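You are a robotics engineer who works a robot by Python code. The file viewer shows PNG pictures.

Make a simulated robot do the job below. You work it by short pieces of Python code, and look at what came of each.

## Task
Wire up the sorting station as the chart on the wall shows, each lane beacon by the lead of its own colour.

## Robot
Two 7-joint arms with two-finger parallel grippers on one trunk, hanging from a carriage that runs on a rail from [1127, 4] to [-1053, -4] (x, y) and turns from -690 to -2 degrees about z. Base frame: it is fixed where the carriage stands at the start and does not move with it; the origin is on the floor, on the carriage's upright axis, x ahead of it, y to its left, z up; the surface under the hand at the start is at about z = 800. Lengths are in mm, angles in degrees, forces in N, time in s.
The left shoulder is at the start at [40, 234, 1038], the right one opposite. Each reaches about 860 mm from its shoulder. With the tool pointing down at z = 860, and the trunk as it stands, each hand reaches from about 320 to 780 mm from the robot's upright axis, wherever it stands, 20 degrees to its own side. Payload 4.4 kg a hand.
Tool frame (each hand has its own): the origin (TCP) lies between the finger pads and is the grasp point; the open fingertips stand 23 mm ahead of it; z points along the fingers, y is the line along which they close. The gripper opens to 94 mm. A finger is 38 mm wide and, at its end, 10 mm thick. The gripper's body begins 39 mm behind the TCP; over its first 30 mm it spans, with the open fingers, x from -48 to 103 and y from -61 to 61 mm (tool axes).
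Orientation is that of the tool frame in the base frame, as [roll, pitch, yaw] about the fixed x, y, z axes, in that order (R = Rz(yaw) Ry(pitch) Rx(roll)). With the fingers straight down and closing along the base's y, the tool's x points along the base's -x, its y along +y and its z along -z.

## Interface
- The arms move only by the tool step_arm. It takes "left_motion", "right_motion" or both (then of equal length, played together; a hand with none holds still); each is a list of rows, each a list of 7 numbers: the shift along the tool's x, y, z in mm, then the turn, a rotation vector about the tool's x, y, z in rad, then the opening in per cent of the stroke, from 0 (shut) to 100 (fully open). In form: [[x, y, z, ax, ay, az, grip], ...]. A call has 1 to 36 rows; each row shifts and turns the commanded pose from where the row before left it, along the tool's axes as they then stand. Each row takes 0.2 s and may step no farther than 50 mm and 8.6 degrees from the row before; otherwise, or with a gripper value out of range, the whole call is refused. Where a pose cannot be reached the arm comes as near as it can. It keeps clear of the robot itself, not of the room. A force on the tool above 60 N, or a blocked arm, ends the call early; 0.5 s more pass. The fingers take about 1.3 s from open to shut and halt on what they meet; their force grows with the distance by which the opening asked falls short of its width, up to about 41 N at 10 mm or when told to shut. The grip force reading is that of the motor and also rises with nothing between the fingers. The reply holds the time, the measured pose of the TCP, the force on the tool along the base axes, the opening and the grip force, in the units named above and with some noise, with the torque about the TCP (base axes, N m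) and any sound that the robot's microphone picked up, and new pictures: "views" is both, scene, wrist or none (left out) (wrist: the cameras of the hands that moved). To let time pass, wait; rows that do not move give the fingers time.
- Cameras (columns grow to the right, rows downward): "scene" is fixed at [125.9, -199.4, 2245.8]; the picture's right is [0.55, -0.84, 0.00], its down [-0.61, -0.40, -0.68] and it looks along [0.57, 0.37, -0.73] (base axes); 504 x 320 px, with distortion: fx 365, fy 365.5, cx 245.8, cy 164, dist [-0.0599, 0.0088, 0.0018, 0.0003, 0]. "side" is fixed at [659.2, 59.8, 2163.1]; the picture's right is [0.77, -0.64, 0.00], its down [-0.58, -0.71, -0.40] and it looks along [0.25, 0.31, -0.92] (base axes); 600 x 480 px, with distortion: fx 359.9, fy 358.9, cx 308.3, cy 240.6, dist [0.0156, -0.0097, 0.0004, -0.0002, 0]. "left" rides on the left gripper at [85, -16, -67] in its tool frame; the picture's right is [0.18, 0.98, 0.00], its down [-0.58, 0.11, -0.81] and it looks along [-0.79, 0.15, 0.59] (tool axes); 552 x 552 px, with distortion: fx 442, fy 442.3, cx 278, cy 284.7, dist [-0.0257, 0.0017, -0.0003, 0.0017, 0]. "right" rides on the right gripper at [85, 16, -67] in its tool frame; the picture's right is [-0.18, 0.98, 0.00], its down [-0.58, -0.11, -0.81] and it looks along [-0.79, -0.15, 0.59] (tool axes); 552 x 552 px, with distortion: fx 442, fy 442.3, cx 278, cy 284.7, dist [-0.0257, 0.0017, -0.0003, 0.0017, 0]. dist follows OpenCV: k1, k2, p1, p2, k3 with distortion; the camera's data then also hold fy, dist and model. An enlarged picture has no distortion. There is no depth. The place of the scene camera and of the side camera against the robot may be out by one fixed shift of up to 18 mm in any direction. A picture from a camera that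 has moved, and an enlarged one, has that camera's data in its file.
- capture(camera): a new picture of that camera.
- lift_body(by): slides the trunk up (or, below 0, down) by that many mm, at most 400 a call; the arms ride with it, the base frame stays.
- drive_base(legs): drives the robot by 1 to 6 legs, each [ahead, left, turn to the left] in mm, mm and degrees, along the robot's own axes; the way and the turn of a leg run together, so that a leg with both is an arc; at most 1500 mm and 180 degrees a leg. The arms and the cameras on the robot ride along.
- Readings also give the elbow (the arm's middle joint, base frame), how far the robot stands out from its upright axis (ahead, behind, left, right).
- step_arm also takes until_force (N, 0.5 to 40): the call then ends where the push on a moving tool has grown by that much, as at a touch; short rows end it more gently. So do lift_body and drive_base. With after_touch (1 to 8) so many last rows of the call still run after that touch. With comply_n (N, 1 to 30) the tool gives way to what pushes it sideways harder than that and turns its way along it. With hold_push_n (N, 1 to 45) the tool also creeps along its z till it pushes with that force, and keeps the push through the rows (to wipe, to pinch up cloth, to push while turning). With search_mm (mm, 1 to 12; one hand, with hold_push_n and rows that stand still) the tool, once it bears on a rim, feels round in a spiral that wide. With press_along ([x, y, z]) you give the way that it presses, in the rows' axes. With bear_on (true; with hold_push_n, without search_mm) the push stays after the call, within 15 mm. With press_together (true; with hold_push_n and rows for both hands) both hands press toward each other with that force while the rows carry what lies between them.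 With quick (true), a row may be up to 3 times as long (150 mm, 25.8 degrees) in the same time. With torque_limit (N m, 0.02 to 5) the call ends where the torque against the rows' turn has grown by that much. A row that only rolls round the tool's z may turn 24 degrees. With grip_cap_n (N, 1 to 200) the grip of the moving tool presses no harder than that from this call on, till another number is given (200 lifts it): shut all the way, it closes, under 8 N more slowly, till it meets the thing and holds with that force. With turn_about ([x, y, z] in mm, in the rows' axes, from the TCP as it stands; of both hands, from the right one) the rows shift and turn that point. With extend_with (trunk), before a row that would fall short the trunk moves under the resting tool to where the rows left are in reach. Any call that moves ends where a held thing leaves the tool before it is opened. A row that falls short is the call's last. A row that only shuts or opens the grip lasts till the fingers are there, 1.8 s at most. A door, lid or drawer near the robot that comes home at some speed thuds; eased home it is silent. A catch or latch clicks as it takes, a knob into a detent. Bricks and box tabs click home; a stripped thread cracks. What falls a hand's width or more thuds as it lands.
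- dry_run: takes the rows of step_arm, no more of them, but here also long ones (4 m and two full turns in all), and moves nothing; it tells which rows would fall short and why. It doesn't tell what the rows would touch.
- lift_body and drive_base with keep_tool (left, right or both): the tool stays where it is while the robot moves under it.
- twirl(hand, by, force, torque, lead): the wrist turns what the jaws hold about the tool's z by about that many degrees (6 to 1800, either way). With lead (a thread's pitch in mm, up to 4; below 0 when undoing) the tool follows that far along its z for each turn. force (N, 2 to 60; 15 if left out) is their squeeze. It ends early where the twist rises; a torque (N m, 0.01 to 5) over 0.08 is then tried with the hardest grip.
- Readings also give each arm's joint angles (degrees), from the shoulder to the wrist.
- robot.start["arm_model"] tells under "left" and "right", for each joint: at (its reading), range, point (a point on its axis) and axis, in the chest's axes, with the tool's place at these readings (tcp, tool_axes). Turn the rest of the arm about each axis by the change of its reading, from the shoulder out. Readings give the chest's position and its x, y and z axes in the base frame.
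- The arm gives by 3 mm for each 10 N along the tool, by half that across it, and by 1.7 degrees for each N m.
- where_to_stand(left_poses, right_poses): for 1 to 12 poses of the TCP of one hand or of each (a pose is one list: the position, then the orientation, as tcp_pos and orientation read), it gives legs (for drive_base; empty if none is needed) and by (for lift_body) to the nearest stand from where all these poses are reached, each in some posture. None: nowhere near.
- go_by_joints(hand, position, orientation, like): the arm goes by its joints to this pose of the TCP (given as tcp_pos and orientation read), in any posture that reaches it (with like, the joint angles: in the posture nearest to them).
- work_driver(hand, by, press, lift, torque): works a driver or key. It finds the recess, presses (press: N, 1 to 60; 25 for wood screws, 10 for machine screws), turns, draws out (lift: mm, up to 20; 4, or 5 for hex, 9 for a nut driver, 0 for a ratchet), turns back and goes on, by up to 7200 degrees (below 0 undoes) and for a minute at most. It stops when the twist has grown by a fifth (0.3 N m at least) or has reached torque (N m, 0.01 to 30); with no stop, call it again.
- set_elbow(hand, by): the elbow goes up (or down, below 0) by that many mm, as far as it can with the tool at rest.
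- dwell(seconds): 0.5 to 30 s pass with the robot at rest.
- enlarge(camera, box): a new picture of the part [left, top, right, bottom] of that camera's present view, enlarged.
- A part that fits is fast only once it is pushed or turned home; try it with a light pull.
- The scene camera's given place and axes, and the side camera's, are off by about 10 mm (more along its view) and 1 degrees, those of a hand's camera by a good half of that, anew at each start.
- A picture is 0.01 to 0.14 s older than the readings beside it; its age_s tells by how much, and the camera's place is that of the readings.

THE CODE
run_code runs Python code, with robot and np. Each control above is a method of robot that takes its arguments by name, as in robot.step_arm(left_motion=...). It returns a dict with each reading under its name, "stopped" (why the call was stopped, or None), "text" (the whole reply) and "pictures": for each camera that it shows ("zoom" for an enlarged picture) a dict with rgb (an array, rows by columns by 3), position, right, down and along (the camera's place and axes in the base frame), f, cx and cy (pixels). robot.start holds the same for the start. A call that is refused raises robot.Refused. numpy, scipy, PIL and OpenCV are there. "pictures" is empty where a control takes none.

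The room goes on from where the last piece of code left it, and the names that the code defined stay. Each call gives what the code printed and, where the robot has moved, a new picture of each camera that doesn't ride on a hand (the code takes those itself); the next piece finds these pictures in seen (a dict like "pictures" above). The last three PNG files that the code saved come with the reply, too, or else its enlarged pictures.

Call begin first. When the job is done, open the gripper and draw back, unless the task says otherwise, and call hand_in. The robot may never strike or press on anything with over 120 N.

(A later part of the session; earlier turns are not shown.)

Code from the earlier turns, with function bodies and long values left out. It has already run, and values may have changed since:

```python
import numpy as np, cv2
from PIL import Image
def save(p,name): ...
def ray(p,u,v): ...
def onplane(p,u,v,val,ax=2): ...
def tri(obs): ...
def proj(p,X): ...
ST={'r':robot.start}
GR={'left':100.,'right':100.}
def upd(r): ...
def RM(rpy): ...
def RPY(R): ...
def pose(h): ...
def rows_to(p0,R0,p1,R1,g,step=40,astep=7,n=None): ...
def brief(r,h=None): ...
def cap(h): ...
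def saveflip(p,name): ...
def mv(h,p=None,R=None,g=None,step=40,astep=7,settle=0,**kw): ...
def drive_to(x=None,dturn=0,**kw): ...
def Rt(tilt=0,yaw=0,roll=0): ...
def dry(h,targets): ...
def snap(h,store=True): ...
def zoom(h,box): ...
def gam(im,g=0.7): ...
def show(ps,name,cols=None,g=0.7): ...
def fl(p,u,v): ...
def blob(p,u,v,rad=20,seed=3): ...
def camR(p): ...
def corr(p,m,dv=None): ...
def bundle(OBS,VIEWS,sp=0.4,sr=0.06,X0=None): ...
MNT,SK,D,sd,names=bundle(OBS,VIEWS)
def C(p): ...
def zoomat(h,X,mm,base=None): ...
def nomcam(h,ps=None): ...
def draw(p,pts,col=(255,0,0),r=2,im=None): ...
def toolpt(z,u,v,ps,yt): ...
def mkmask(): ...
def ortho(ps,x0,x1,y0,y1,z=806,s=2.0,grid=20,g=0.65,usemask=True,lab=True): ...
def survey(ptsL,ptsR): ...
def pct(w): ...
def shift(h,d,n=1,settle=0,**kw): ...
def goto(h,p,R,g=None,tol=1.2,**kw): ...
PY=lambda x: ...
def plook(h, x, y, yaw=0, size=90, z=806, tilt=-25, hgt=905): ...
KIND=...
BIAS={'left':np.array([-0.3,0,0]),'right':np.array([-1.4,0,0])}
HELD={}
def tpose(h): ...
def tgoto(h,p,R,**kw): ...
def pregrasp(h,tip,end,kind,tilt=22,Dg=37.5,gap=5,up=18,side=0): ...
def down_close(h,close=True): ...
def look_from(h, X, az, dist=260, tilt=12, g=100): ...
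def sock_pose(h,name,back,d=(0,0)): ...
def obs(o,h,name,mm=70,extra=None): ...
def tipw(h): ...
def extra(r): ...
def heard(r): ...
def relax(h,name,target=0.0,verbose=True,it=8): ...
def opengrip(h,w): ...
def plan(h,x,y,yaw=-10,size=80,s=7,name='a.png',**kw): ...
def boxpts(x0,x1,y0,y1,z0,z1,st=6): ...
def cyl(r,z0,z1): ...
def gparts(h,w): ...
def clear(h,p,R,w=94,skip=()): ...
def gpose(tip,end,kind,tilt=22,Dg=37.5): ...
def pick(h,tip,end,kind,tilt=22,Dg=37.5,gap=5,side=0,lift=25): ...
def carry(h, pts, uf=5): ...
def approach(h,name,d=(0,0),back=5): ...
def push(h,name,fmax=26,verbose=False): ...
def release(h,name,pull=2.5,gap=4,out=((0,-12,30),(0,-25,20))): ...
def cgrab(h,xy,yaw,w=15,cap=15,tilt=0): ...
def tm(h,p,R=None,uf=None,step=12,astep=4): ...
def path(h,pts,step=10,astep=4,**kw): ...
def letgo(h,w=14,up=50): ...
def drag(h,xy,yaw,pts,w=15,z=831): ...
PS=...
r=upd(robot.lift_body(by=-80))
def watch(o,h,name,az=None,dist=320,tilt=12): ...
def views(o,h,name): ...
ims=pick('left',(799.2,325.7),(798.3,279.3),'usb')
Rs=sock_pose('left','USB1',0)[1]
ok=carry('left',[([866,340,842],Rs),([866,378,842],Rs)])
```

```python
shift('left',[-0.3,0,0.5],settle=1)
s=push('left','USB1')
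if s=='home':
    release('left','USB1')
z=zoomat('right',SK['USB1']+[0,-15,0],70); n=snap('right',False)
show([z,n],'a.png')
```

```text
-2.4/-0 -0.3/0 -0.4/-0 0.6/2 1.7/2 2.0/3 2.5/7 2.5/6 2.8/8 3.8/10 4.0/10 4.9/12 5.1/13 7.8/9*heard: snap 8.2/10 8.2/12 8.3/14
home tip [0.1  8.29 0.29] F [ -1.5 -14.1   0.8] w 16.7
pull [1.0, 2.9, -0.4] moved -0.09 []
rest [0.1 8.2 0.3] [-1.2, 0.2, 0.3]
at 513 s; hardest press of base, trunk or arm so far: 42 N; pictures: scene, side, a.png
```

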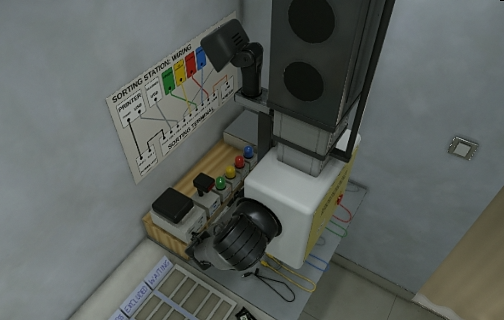

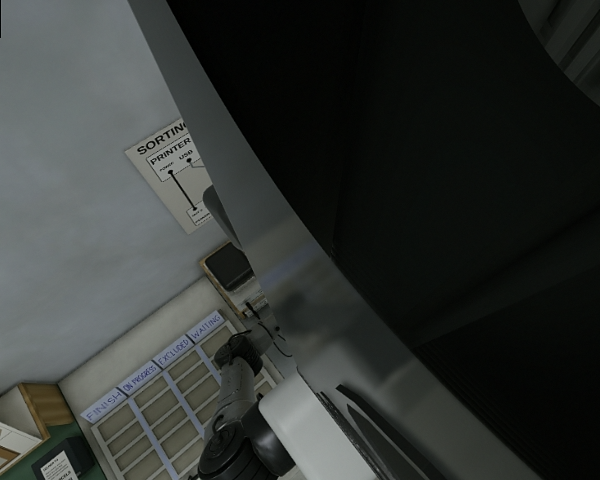

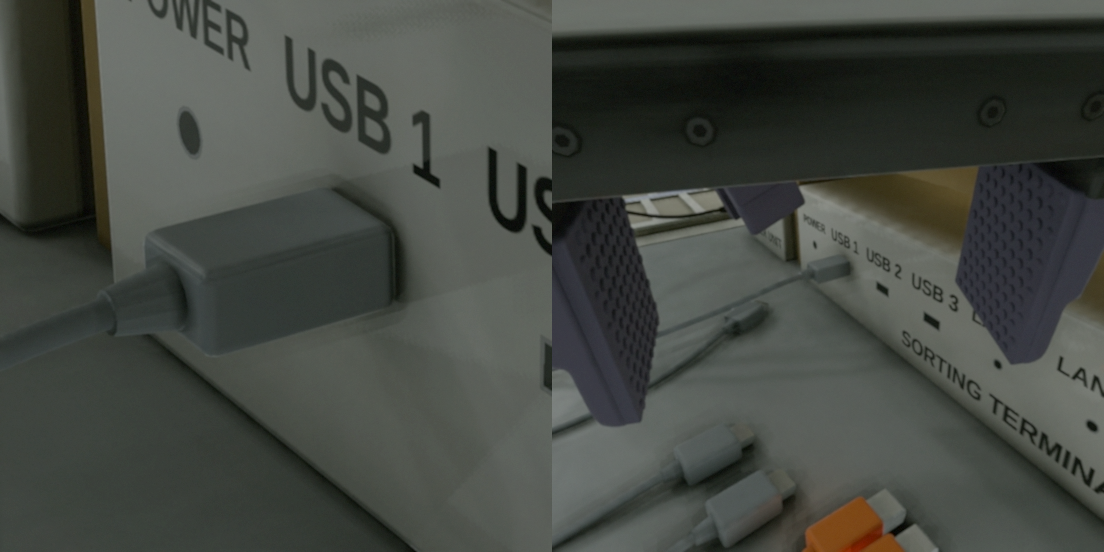

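```python
mv('right',[1120,260,1020],Rt(0,0))
mv('left',[850,290,950],Rt(0,0),g=100)
ps=plan('left',830,345,yaw=-5,size=100,s=6,hgt=925)
mv('left',[760,130,960],Rt(-25,-10))
ps2=plan('left',722,155,yaw=-10,size=100,s=6,name='b.png',hgt=915); brief(ST['r'],'left')
```

```text
left p [730.2  91.7 914.1] o [-179.6  -24.8 -100.1] F [-0.7 -0.3 -0.2] w 93.9 gf 0.1 elb [ 419.8  149.3 1124.8] q [ 17  16 -92 100  41 -88  78]
at 521 s; hardest press of base, trunk or arm so far: 42 N; pictures: scene, side, a.png, b.png
```

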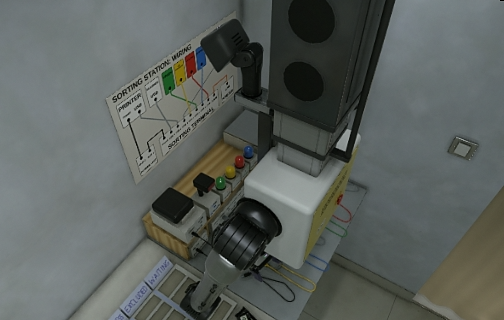

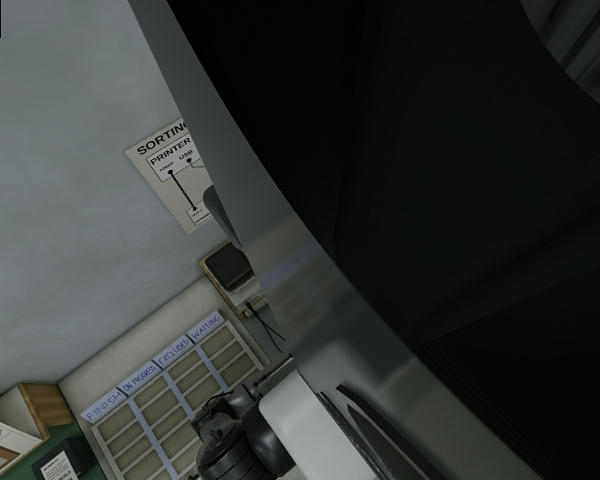

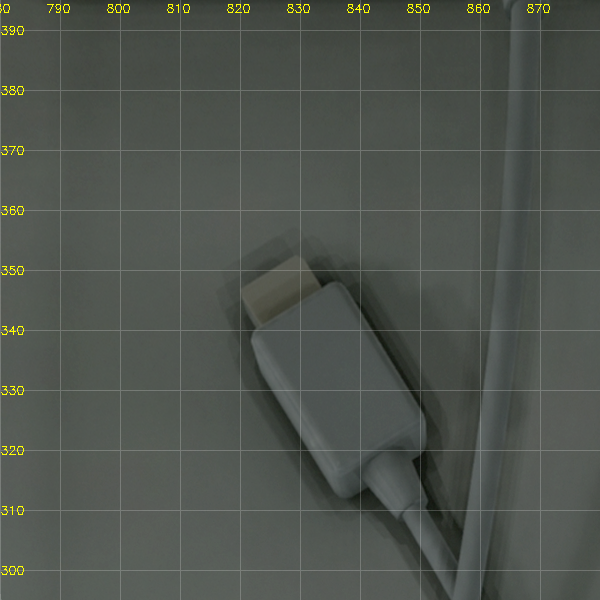

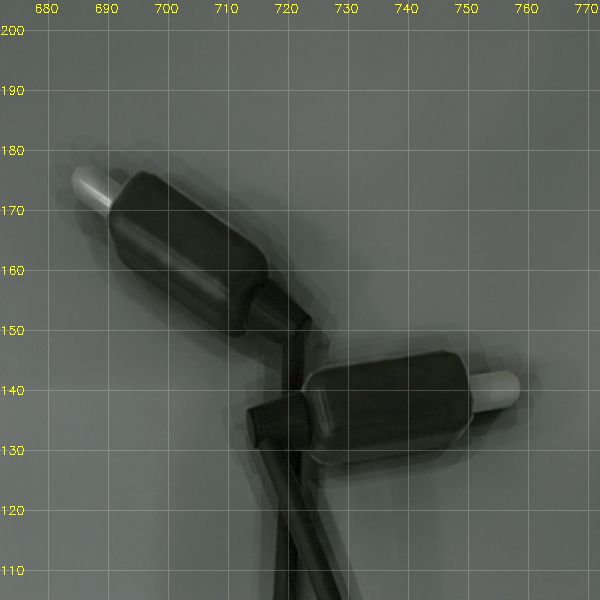

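```python
def nudge(h,xy,yaw,pts,w=22,tilt=0,lift=8,cap=25,wout=None):
    ims=cgrab(h,xy,yaw,w=w,cap=cap,tilt=tilt)
    if GR[h]!=0: return ims
    p,R=tpose(h); off=p-(np.array([*xy,800.])-R@[0,0,22]); 
    shift(h,[0,0,lift],n=2)
    P=[]
    for q in pts:
        x,y,yw=q[:3]; dz=q[3] if len(q)>3 else lift
        R=Rt(tilt,yw); P.append((np.array([x,y,800.+off[2]+dz])-R@[0,0,22],R))
    r=path(h,P,step=5,astep=3,until_force=4)
    if r['stopped']: return ims+[snap(h,False)]
    shift(h,[0,0,-dz+0.5],n=int(dz/2)+1,until_force=3); letgo(h,wout or w); ims.append(snap(h,False)); return ims
mv('left',[750,120,930],Rt(0,-60))
ims=nudge('left',(749,139.4),-80.7,[(752,160,-45),(752,182,-5)],w=22)
mv('left',[760,130,960],Rt(-25,-10),g=100)
ps2=plan('left',722,165,yaw=-10,size=110,s=5.5,name='b.png',hgt=915)
ps=survey([([860,170,1000],Rt(-28,-8))],[])
Image.fromarray(ortho(ps,760,980,60,400,s=2,grid=20,z=803)).save('c.png')
show(ims,'a.png')
```

```text
touch True [ 2.5 -1.9  1.4]
w 12.1 gf 21.7
left [860.3, 168.8, 998.6] [548.3, 191.8, 1132.4] [-179.9, -28.3, -98.1]
at 545 s; hardest press of base, trunk or arm so far: 42 N; pictures: scene, side, b.png, c.png, a.png
```

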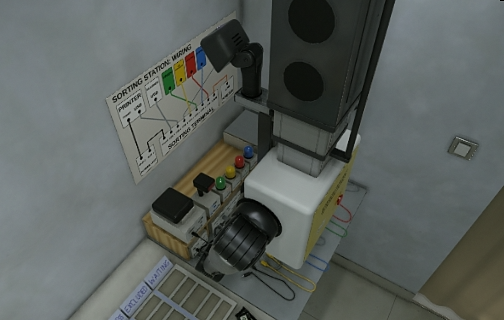

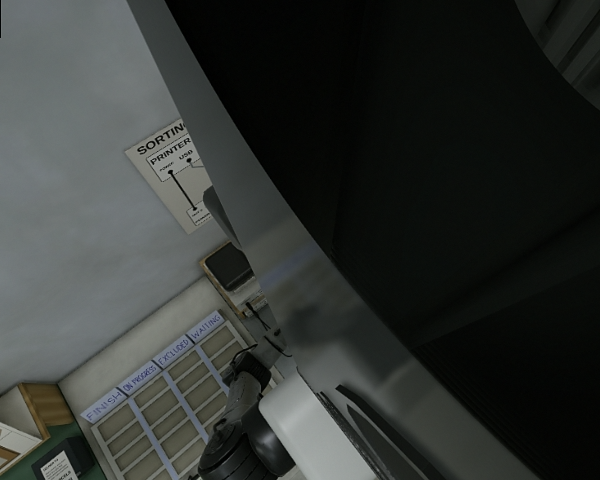

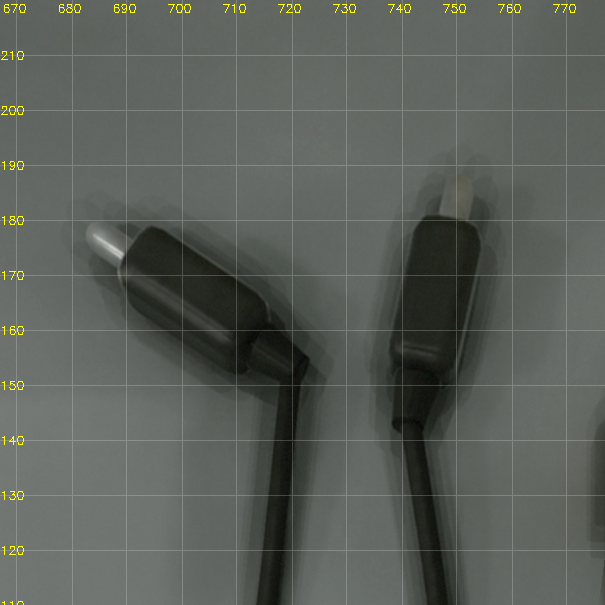

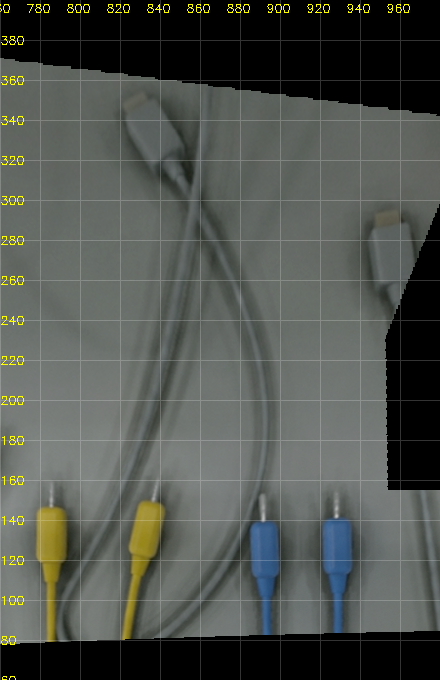

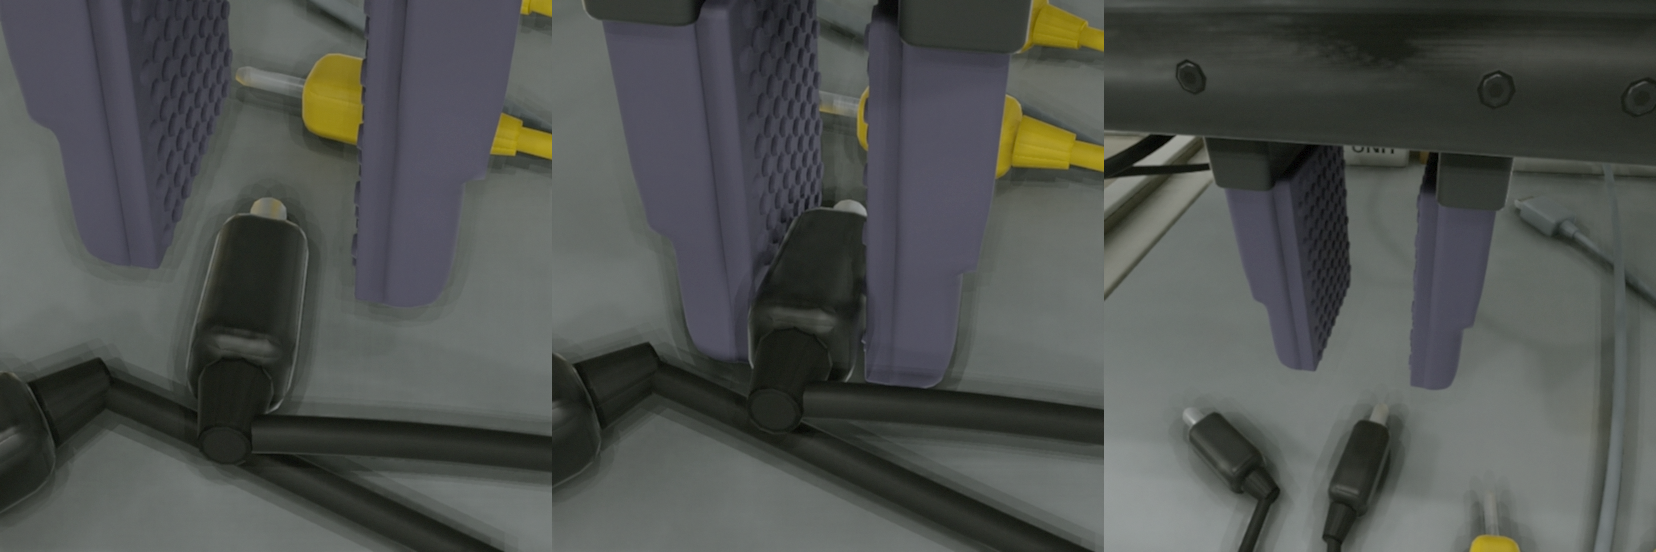

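```python
mv('left',[880,230,950],Rt(0,20))
i1=drag('left',(883.5,252),22,[(900,225,12),(910,232,-8)],z=826)
mv('left',[800,160,960],Rt(0,20))
ims=pick('left',(682.8,178.7),(722,153),'barrel',Dg=37)
Rs=sock_pose('left','OUT1',0)[1]
ok=carry('left',[([728,215,835],Rt(22,10)),([735,300,842],Rs),([724,378,842],Rs)])
if ok: approach('left','OUT1',d=(0,0.5))
watch('right','left','OUT1',az=55,dist=380)
show([i1[-1]]+ims+views('right','left','OUT1')+[snap('right',False)],'a.png',3)
```

```text
touch False [1.  0.2 1.3]
w 3.6 gf 15.1
clear {}
touch True off [0.65 0.25 1.28] F [0.2, -0.2, 0.0]
w 11.4 gf 40.9 F [-0.4, -0.7, 0.2] tip in tool [-26.77   0.    33.7 ]
lifted [0.6, -0.1, 0.2] 11.4 None
clear at home {'fing-panel': 2.4, 'box-panel': 2.8, 'body-PPOW': 3.9}
err was [-0.26  0.76  0.38] F [-0.7, 0.0, 0.1] o [-179.8, 22.3, -89.5]
obs at [925.84 246.44 950.79] {}
at 593 s; hardest press of base, trunk or arm so far: 42 N; pictures: scene, side, a.png
```

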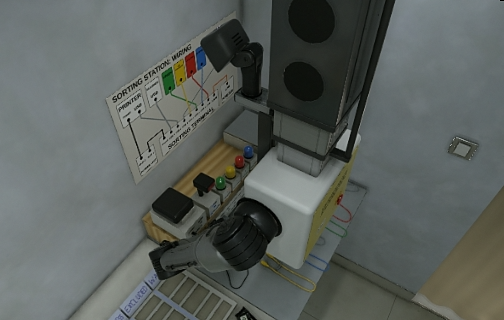

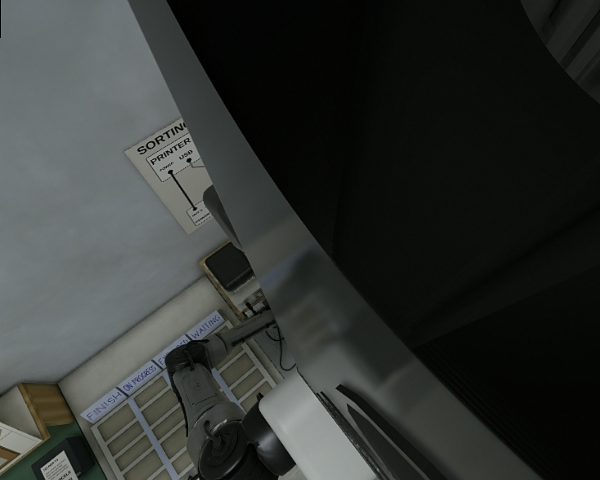

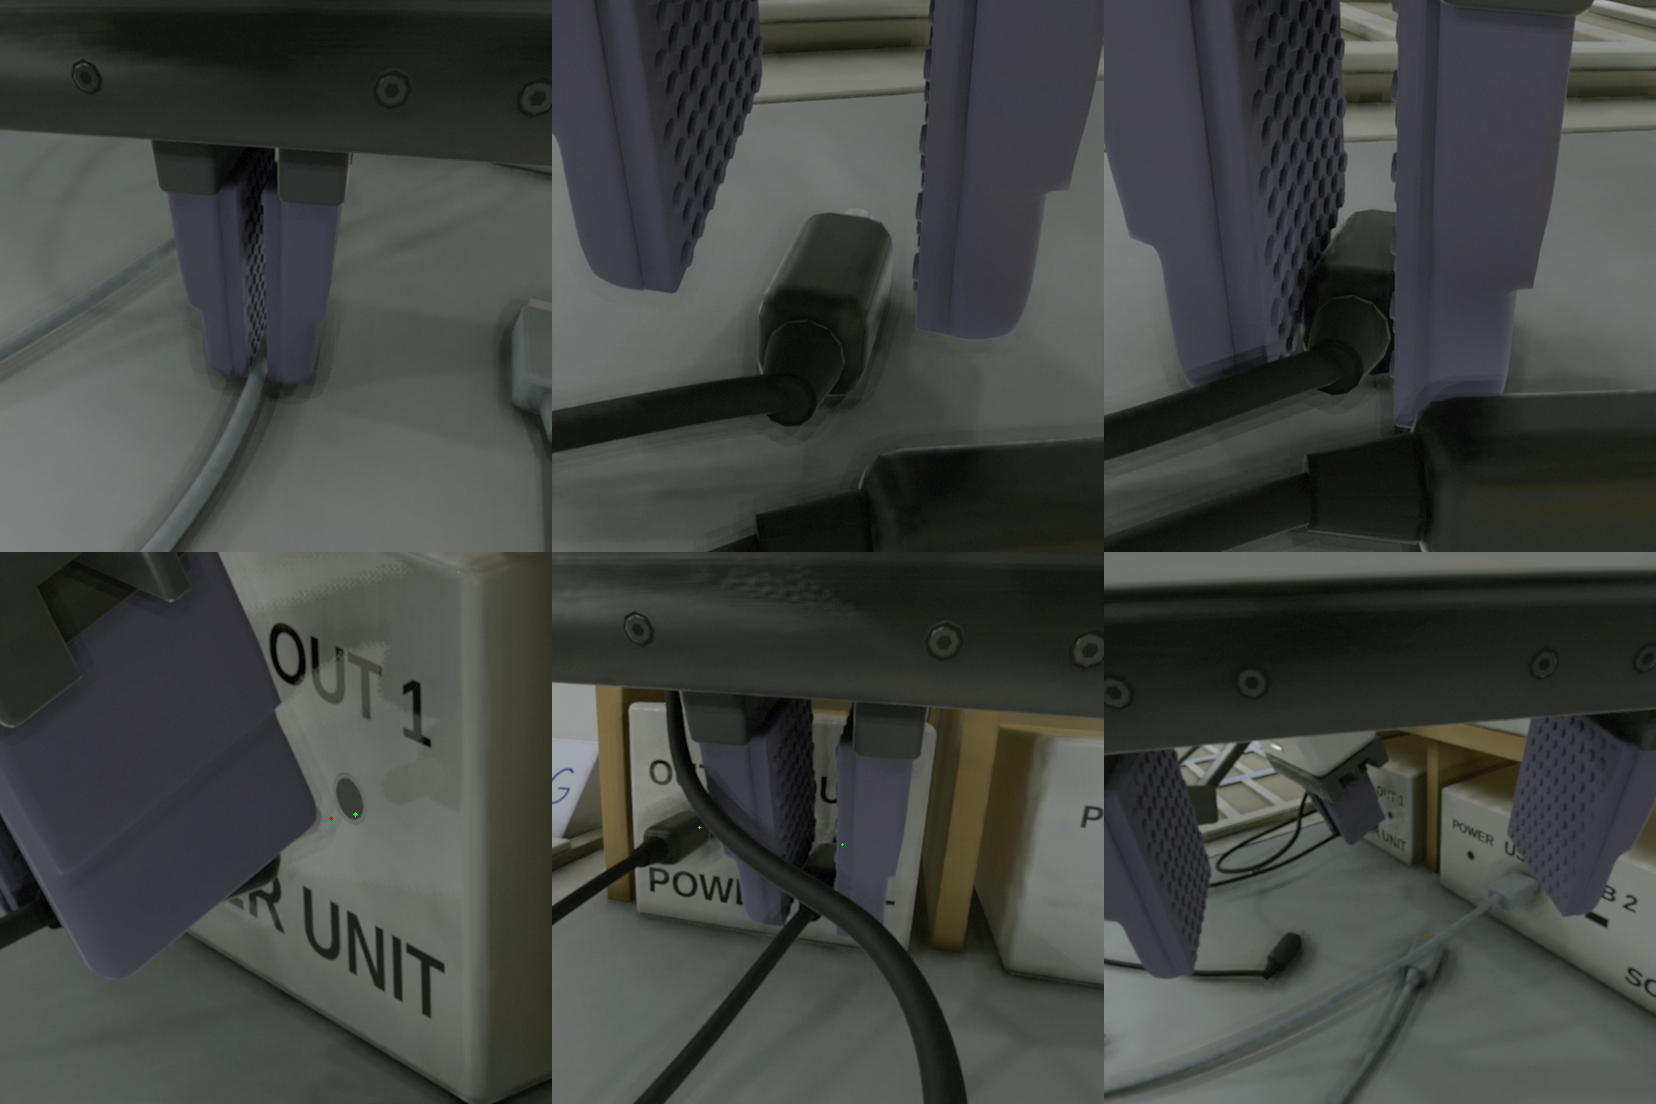

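```python
s=push('left','OUT1')
if s=='home':
    release('left','OUT1',out=((0,-8,22),(45,-15,15),(25,-30,30)))
z=zoomat('right',SK['OUT1']+[0,-15,0],70); n=snap('right',False); m=snap('left',False)
show([z,n,m],'a.png')
```

```text
-4.3/0 -1.3/0 0.3/0 2.5/1 0.5/2 1.0/4 4.7/4 5.0/3 3.9/6 5.2/5 6.6/7 6.8/8 6.5/10 6.9/11 6.6/13 10.1/10*heard: snap 10.2/12 10.6/15
home tip [ 0.56 10.64  1.08] F [ -1.8 -14.8   1.1] w 11.4
pull [0.7, 3.0, -0.6] moved 0.01 []
rest [ 0.65 10.75  1.07] [-1.0, 0.1, 0.6]
at 620 s; hardest press of base, trunk or arm so far: 42 N; pictures: scene, side, a.png
```

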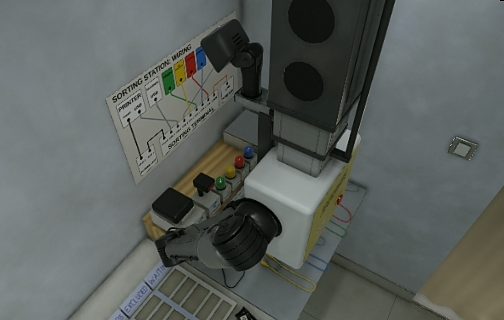

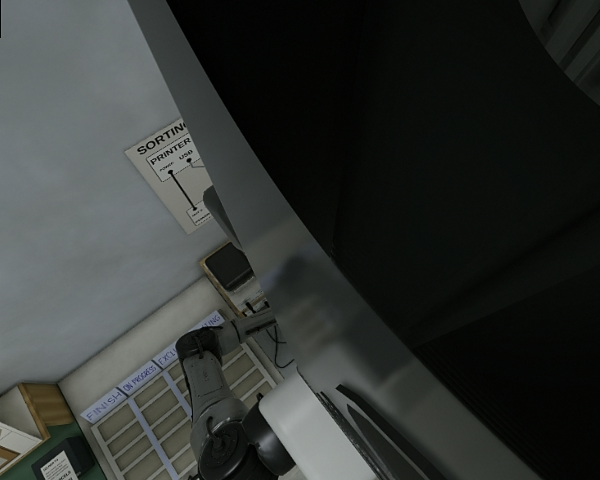

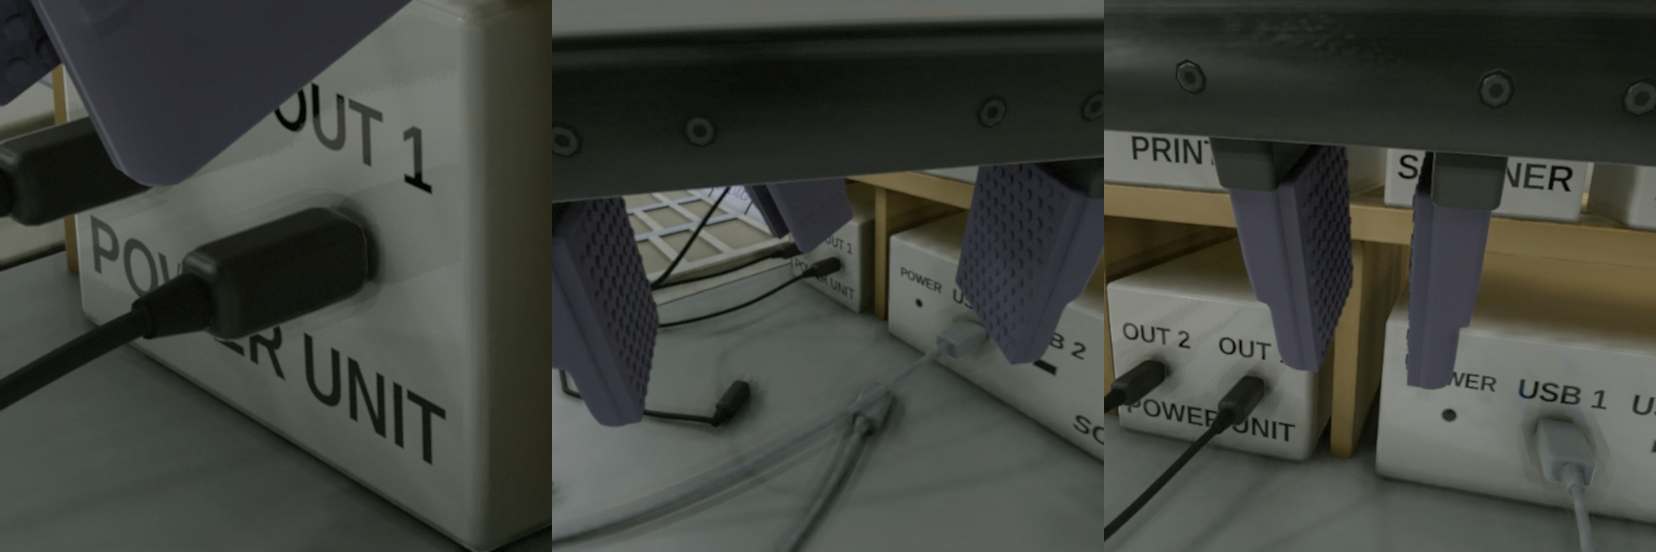

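```python
mv('right',[1120,260,1020],Rt(0,0))
mv('left',[810,280,970],Rt(0,0),g=100)
ps=survey([([800,200,1000],Rt(-28,-8))],[])
ps+=plook('left',820,300,yaw=-5,size=190,hgt=960)
Image.fromarray(ortho(ps,640,960,100,400,s=3,grid=20)).save('a.png')
```

```text
left [800.1, 201.1, 1000.7] [489.2, 298.2, 1201.5] [-179.7, -27.9, -98.1]
at 627 s; hardest press of base, trunk or arm so far: 42 N; pictures: scene, side, a.png
```

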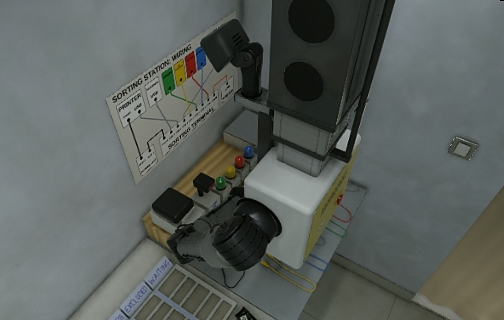

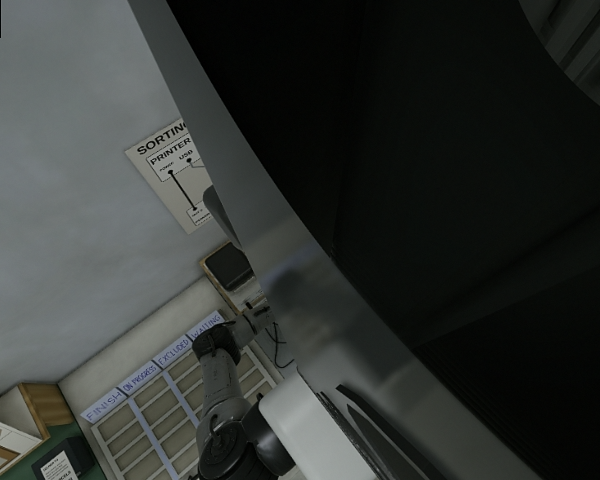

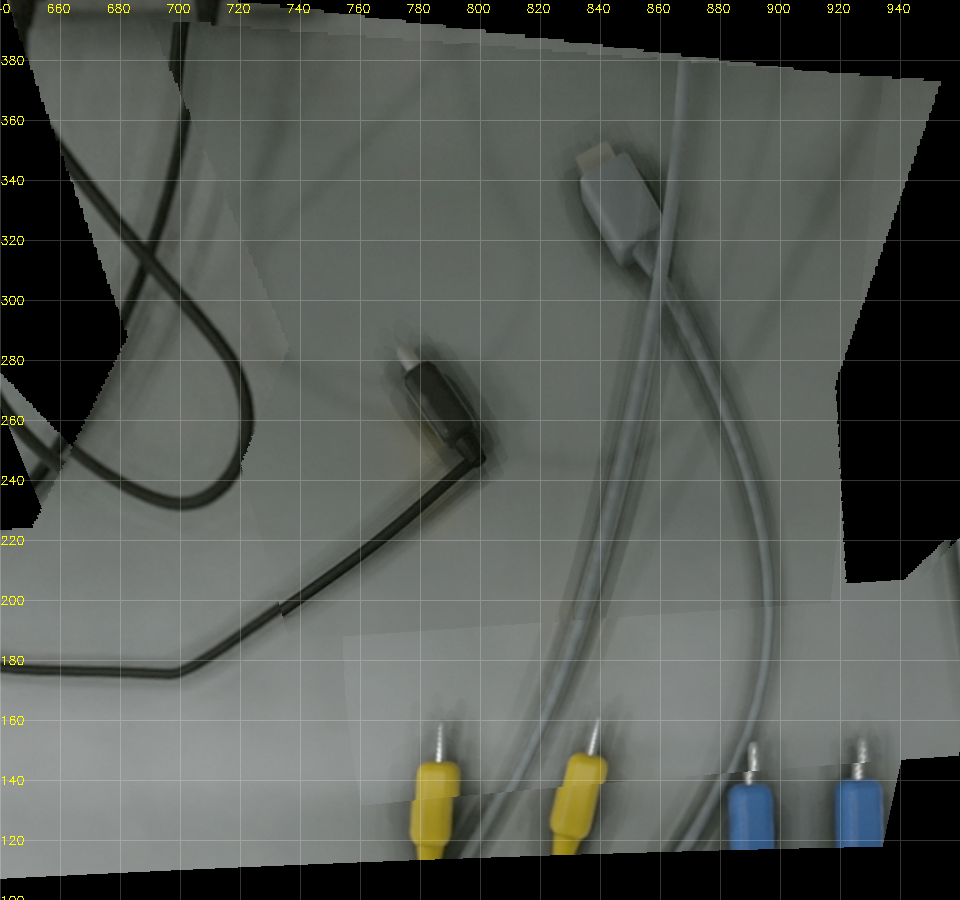

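```python
ps=plan('left',787,265,yaw=10,size=70,s=8,name='a.png',hgt=915)
mv('left',[760,180,1000],Rt(0,0)); mv('left',[600,150,1020],Rt(0,0))
mv('right',[900,260,980],Rt(-10,10))
ps=plan('right',848,330,yaw=20,size=70,s=8,name='b.png',hgt=925); brief(ST['r'],'right')
```

```text
right p [855.1 259.4 926.4] o [179.6 -25.1 -70.1] F [ 0.9  0.3 -0.5] w 94.0 gf 0.1 elb [1109.4  177.6 1161.3] q [ 22  27 -71  97  47 -97  44]
at 633 s; hardest press of base, trunk or arm so far: 42 N; pictures: scene, side, a.png, b.png
```

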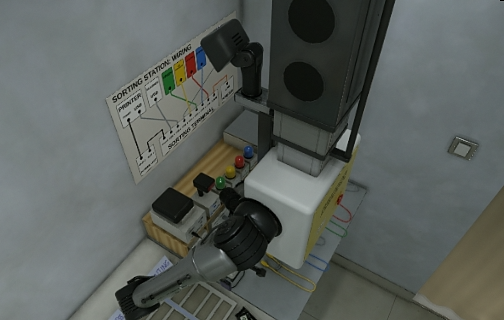

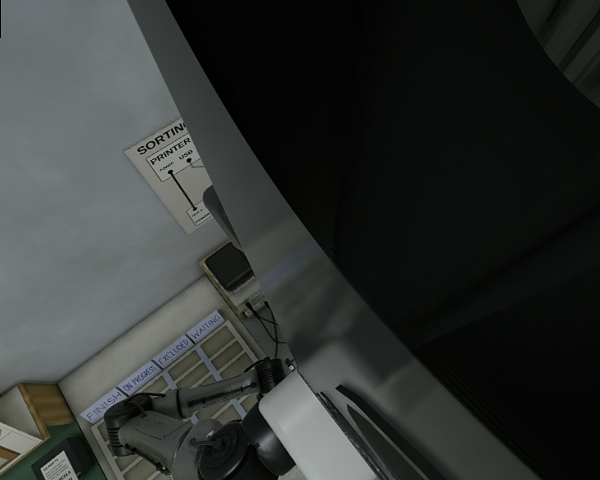

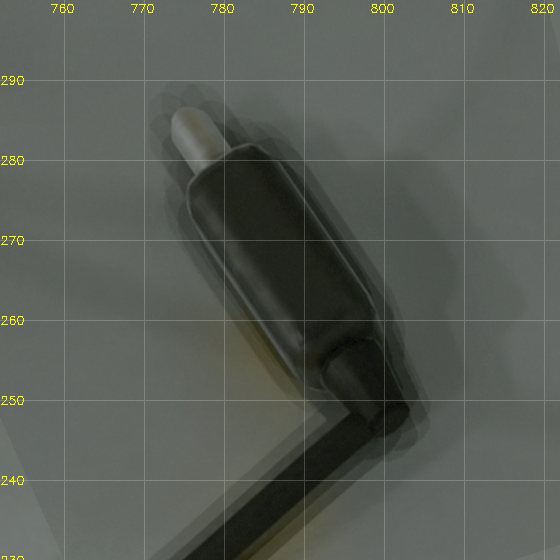

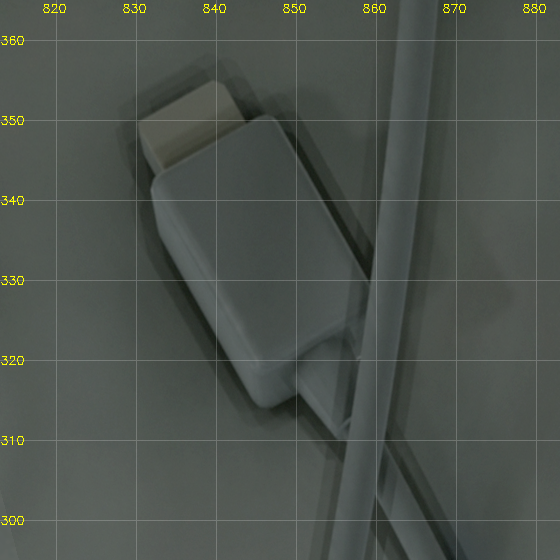

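```python
def pick2(h,tip,end,kind,lat,tilt=22,Dg=37.5,gap=4,up=15,lift=25,fwd=0):
    k=KIND[kind]; P,R=gpose(tip,end,kind,tilt,Dg); d=np.array([tip[0]-end[0],tip[1]-end[1],0.]); d/=np.linalg.norm(d); rt=np.array([d[1],-d[0],0])
    o=lat*rt+fwd*d
    print('clear',clear(h,P,R,k['w']+2*gap),clear(h,P+o+[0,0,up],R,k['w']+2*gap))
    mv(h,P+o+[0,0,80]-BIAS[h],R,g=pct(k['w']+2*gap)); tgoto(h,P+o+[0,0,60],R)
    r=shift(h,[0,0,up-60],n=10,until_force=4); assert not r['stopped']
    a=snap(h,False)
    r=shift(h,-o,n=8,until_force=4); assert not r['stopped']
    HELD[h]=H=dict(kind=kind,tipw=np.array([*tip,800+k['h']/2]),tilt=tilt,P=P,R=R,d=d)
    es=[tpose(h)[0]-P]
    for i in range(2):
        r=shift(h,[0,0,-0.8],settle=1); es.append(tpose(h)[0]-P)
    e=np.mean(es,0); shift(h,[-e[0]*.8,-e[1]*.8,0],settle=1)
    X=H['tipw']-d*20; b=zoomat(h,X,80); r=down_close(h); c=zoomat(h,X,80)
    if 'tip' in H and lift:
        r=shift(h,[0,0,lift],n=5,settle=1,until_force=5); print('lifted',r[h+'_force'],r[h+'_width'],r['stopped'])
    return [a,b,c]
ims=pick2('right',(835.5,352),(857.8,311.2),'usb',lat=-28,lift=6)
show(ims,'a.png')
```

```text
clear {} {}
touch True off [0.09 0.38 0.18] F [-1.2, 0.7, 0.0]
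w 16.7 gf 41.1 F [-0.8, 0.7, -0.5] tip in tool [-26.09   0.    33.7 ]
lifted [-0.5, 0.3, 0.4] 16.7 None
at 648 s; hardest press of base, trunk or arm so far: 42 N; pictures: scene, side, a.png
```

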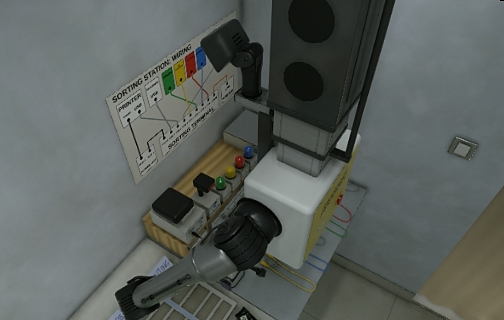

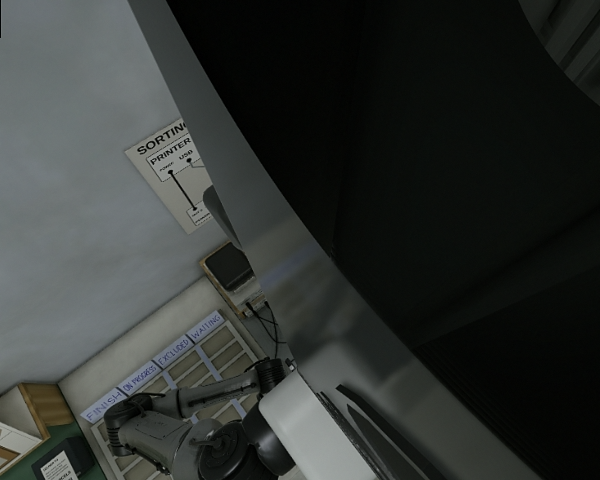

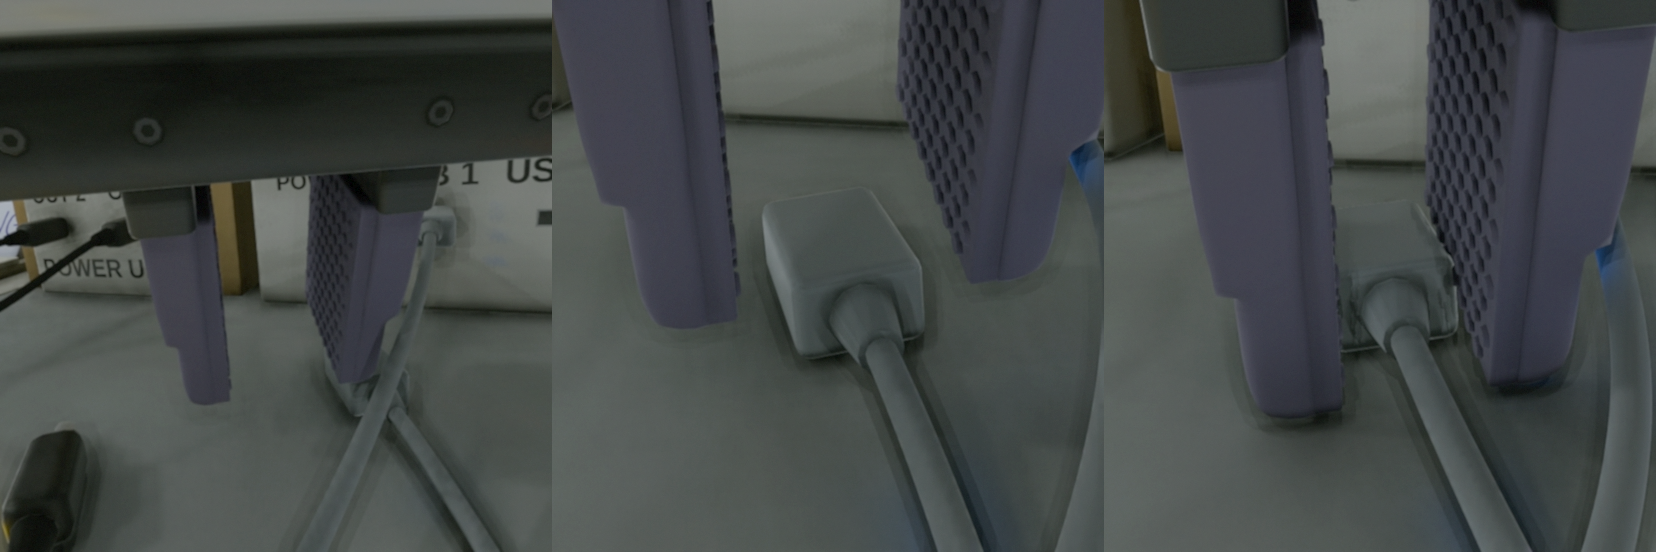

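```python
ok=carry('right',[([825,335,850],Rt(22,25)),([835,320,900],Rt(22,15)),([920,290,920],Rt(22,5)),([1020,280,920],Rt(22,0))])
brief(ST['r'],'right')
mv('left',[760,200,1000],Rt(0,20)); a=snap('left',False)
ims=nudge('left',(781.5,275.6),33.4,[(800,277,0),(815,272,-35)],w=22,lift=6)
mv('left',[800,200,960],Rt(-20,-20),g=100)
ps=plan('left',808,262,yaw=-25,size=80,s=7,name='b.png',hgt=915)
show([a,ims[-1],ps[1]],'a.png')
```

```text
right p [1022.5  243.7  941.3] o [179.9  21.9 -90.2] F [ 0.   0.  -0.3] w 16.7 gf 41.2 elb [1265.7   41.  1255.5] q [ -4  58 -60 118   0 -57  74]
touch True [ 0.4 -0.9  1.3]
w 12.4 gf 24.1
at 682 s; hardest press of base, trunk or arm so far: 42 N; pictures: scene, side, b.png, a.png
```

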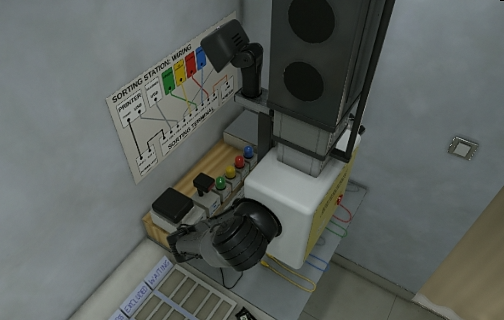

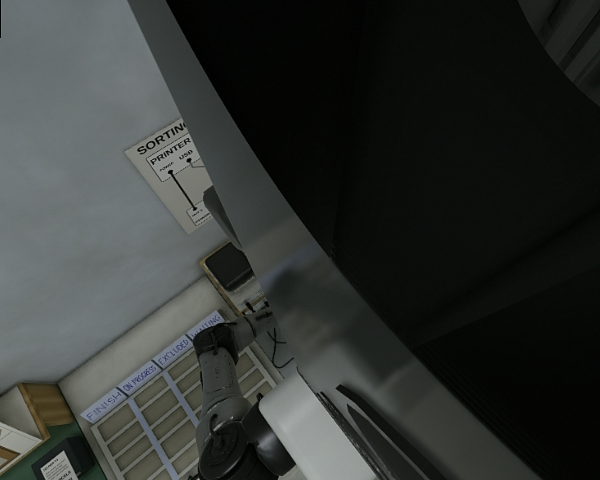

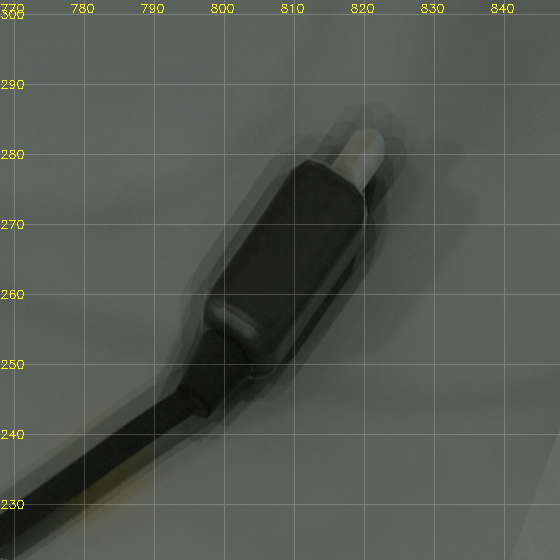

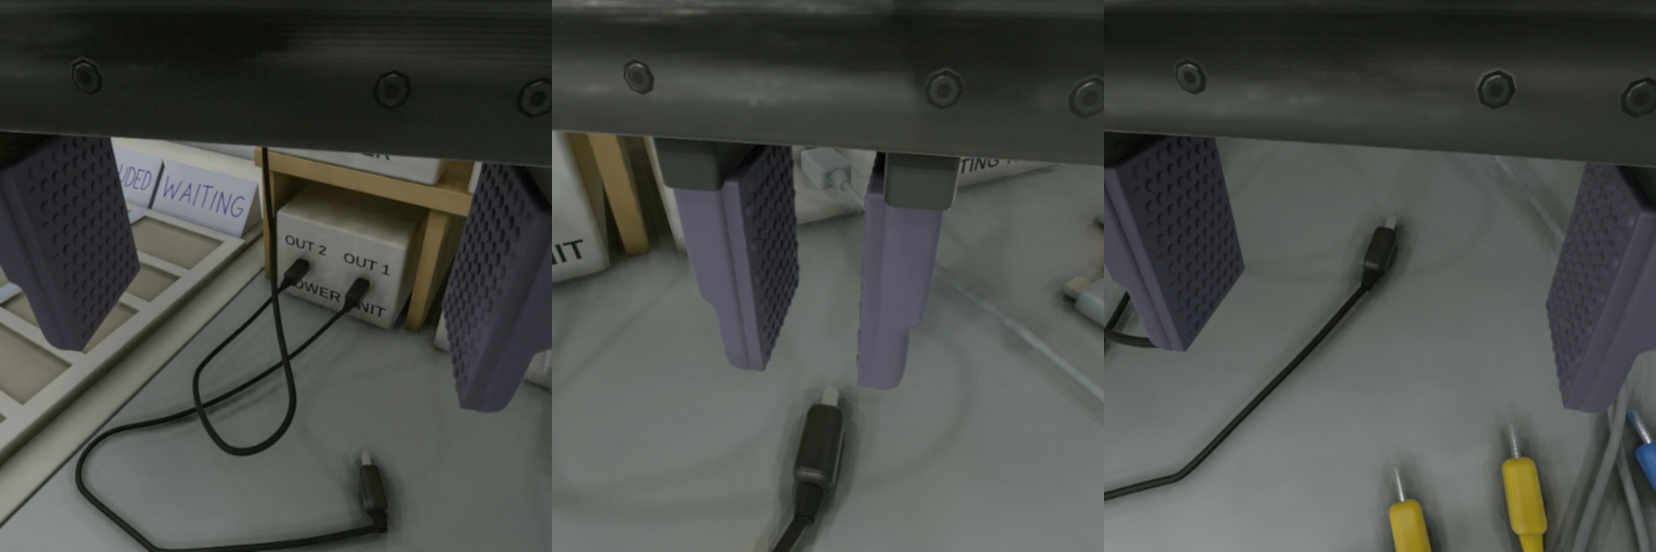

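```python
ims=pick('left',(821.8,283.3),(795.6,244.6),'barrel')
Rs=sock_pose('left','TPOW',0)[1]
ok=carry('left',[([815,330,842],Rt(22,-10)),([818,378,842],Rs)])
if ok:
    approach('left','TPOW',d=(0,0.6))
    n=snap('left',False); ims.append(draw(n,list(SK.values()),(0,255,0),1))
    s=push('left','TPOW')
    if s=='home': release('left','TPOW')
ims.append(snap('left',False))
show(ims,'a.png',2)
```

```text
clear {}
touch True off [-0.31 -0.64 -0.42] F [1.1, -1.2, -0.3]
w 11.9 gf 41.0 F [0.2, 0.2, 0.5] tip in tool [-27.67   0.    34.06]
lifted [0.6, -0.3, 0.9] 11.9 None
clear at home {'fing-panel': 3.3, 'box-panel': 3.7}
err was [ 1.53  0.24 -0.37] F [-0.1, -0.2, 0.3] o [-179.8, 21.7, -89.5]
-2.8/-0 -0.5/-0 -0.3/1 0.4/1 3.1/3 2.1/3 2.4/5 3.0/6 2.8/6 3.2/8 3.9/9 4.4/11 5.0/12 5.2/12 9.4/10*heard: snap 9.4/12 9.3/13
home tip [0.46 9.33 0.38] F [ -0.6 -13.    1.1] w 11.9
pull [-1.1, 1.6, -0.7] moved 0.0 []
rest [0.45 9.36 0.38] [0.8, -1.9, 0.4]
at 727 s; hardest press of base, trunk or arm so far: 42 N; pictures: scene, side, a.png
```

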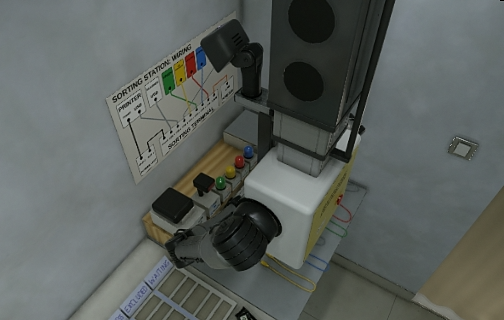

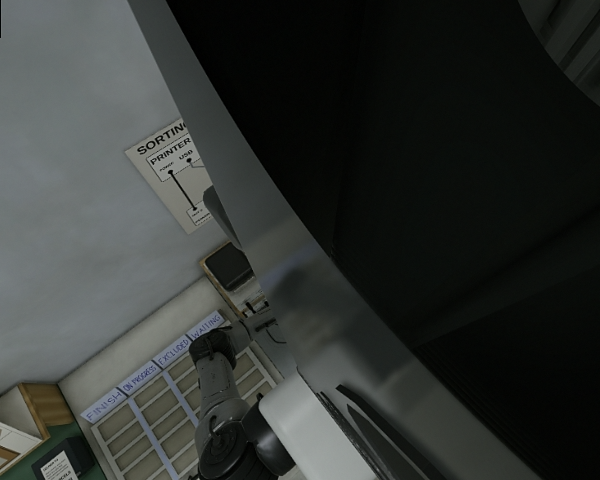

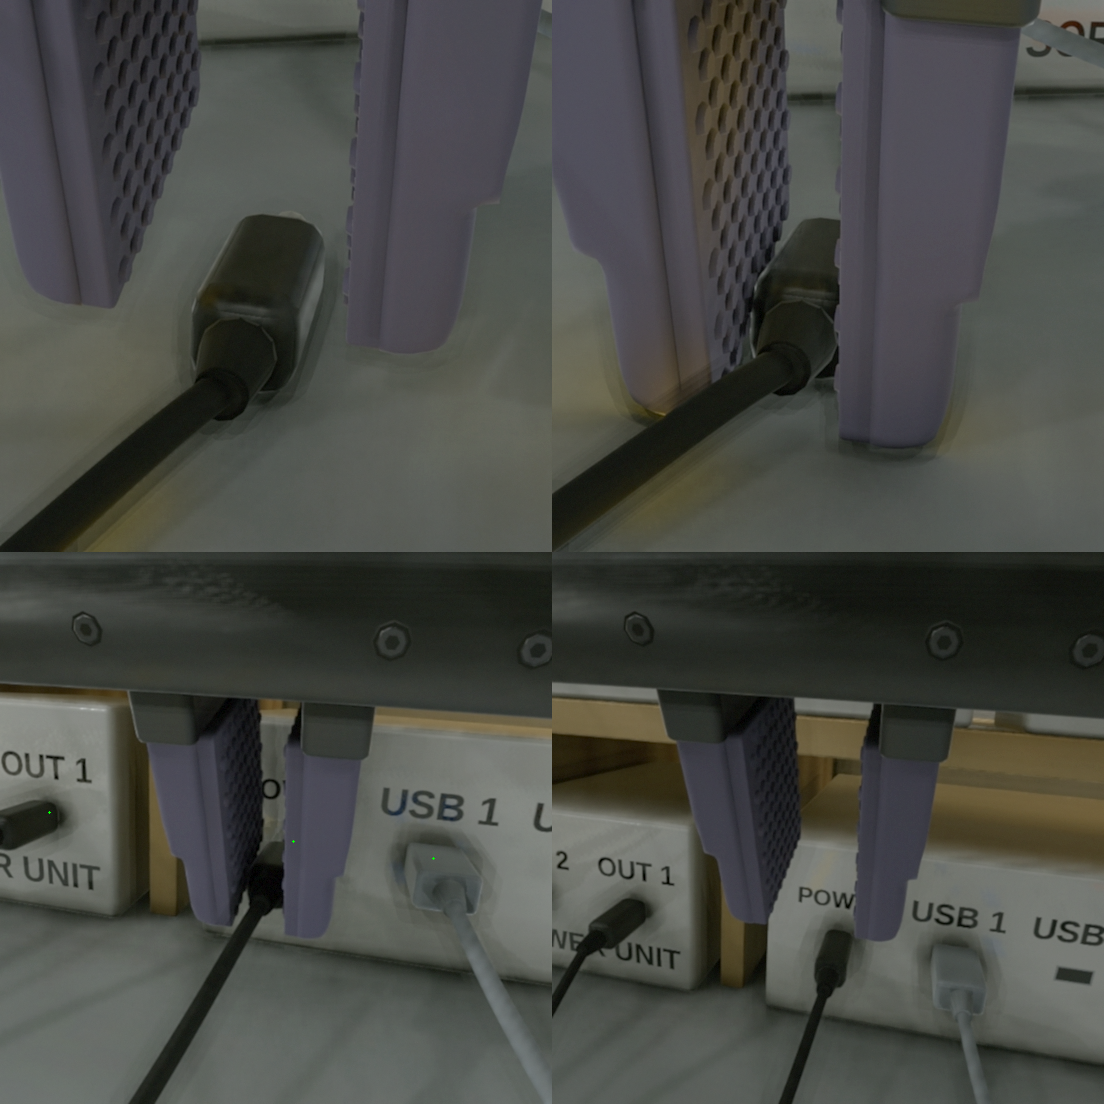

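```python
mv('left',[780,300,1000],Rt(15,-10)); mv('left',[700,280,1070],Rt(12,-40),g=100)
watch('left','right','SCAN',dist=350)
Rs=sock_pose('right','SCAN',0)[1]
ok=carry('right',[([900,310,960],Rs),([821,360,977],Rs)])
a=snap('left',False)
if ok: approach('right','SCAN',d=(0,0.5),back=8)
show([a]+views('left','right','SCAN'),'a.png',3); brief(ST['r'])
```

```text
obs at [ 626.48  283.8  1073.24] {}
clear at home {'fing-panel': 2.4, 'box-panel': 2.4}
err was [-0.71  0.04  0.74] F [1.1, 1.0, 0.9] o [179.9, 21.8, -90.1]
left p [ 624.8  284.8 1073.4] o [-179.9   12.2 -161.1] F [-0.5  0.1 -0.1] w 94.0 gf 0.1 elb [ 299.9  342.7 1358. ] q [  71   36 -122  131   40  -61   40]
right p [822.1 356.4 997.5] o [179.9  21.8 -90.1] F [1.1 1.  0.9] w 16.7 gf 40.5 elb [1111.8  142.3 1147.1] q [ 14  27 -61 113   6 -86  64]
at 747 s; hardest press of base, trunk or arm so far: 42 N; pictures: scene, side, a.png
```

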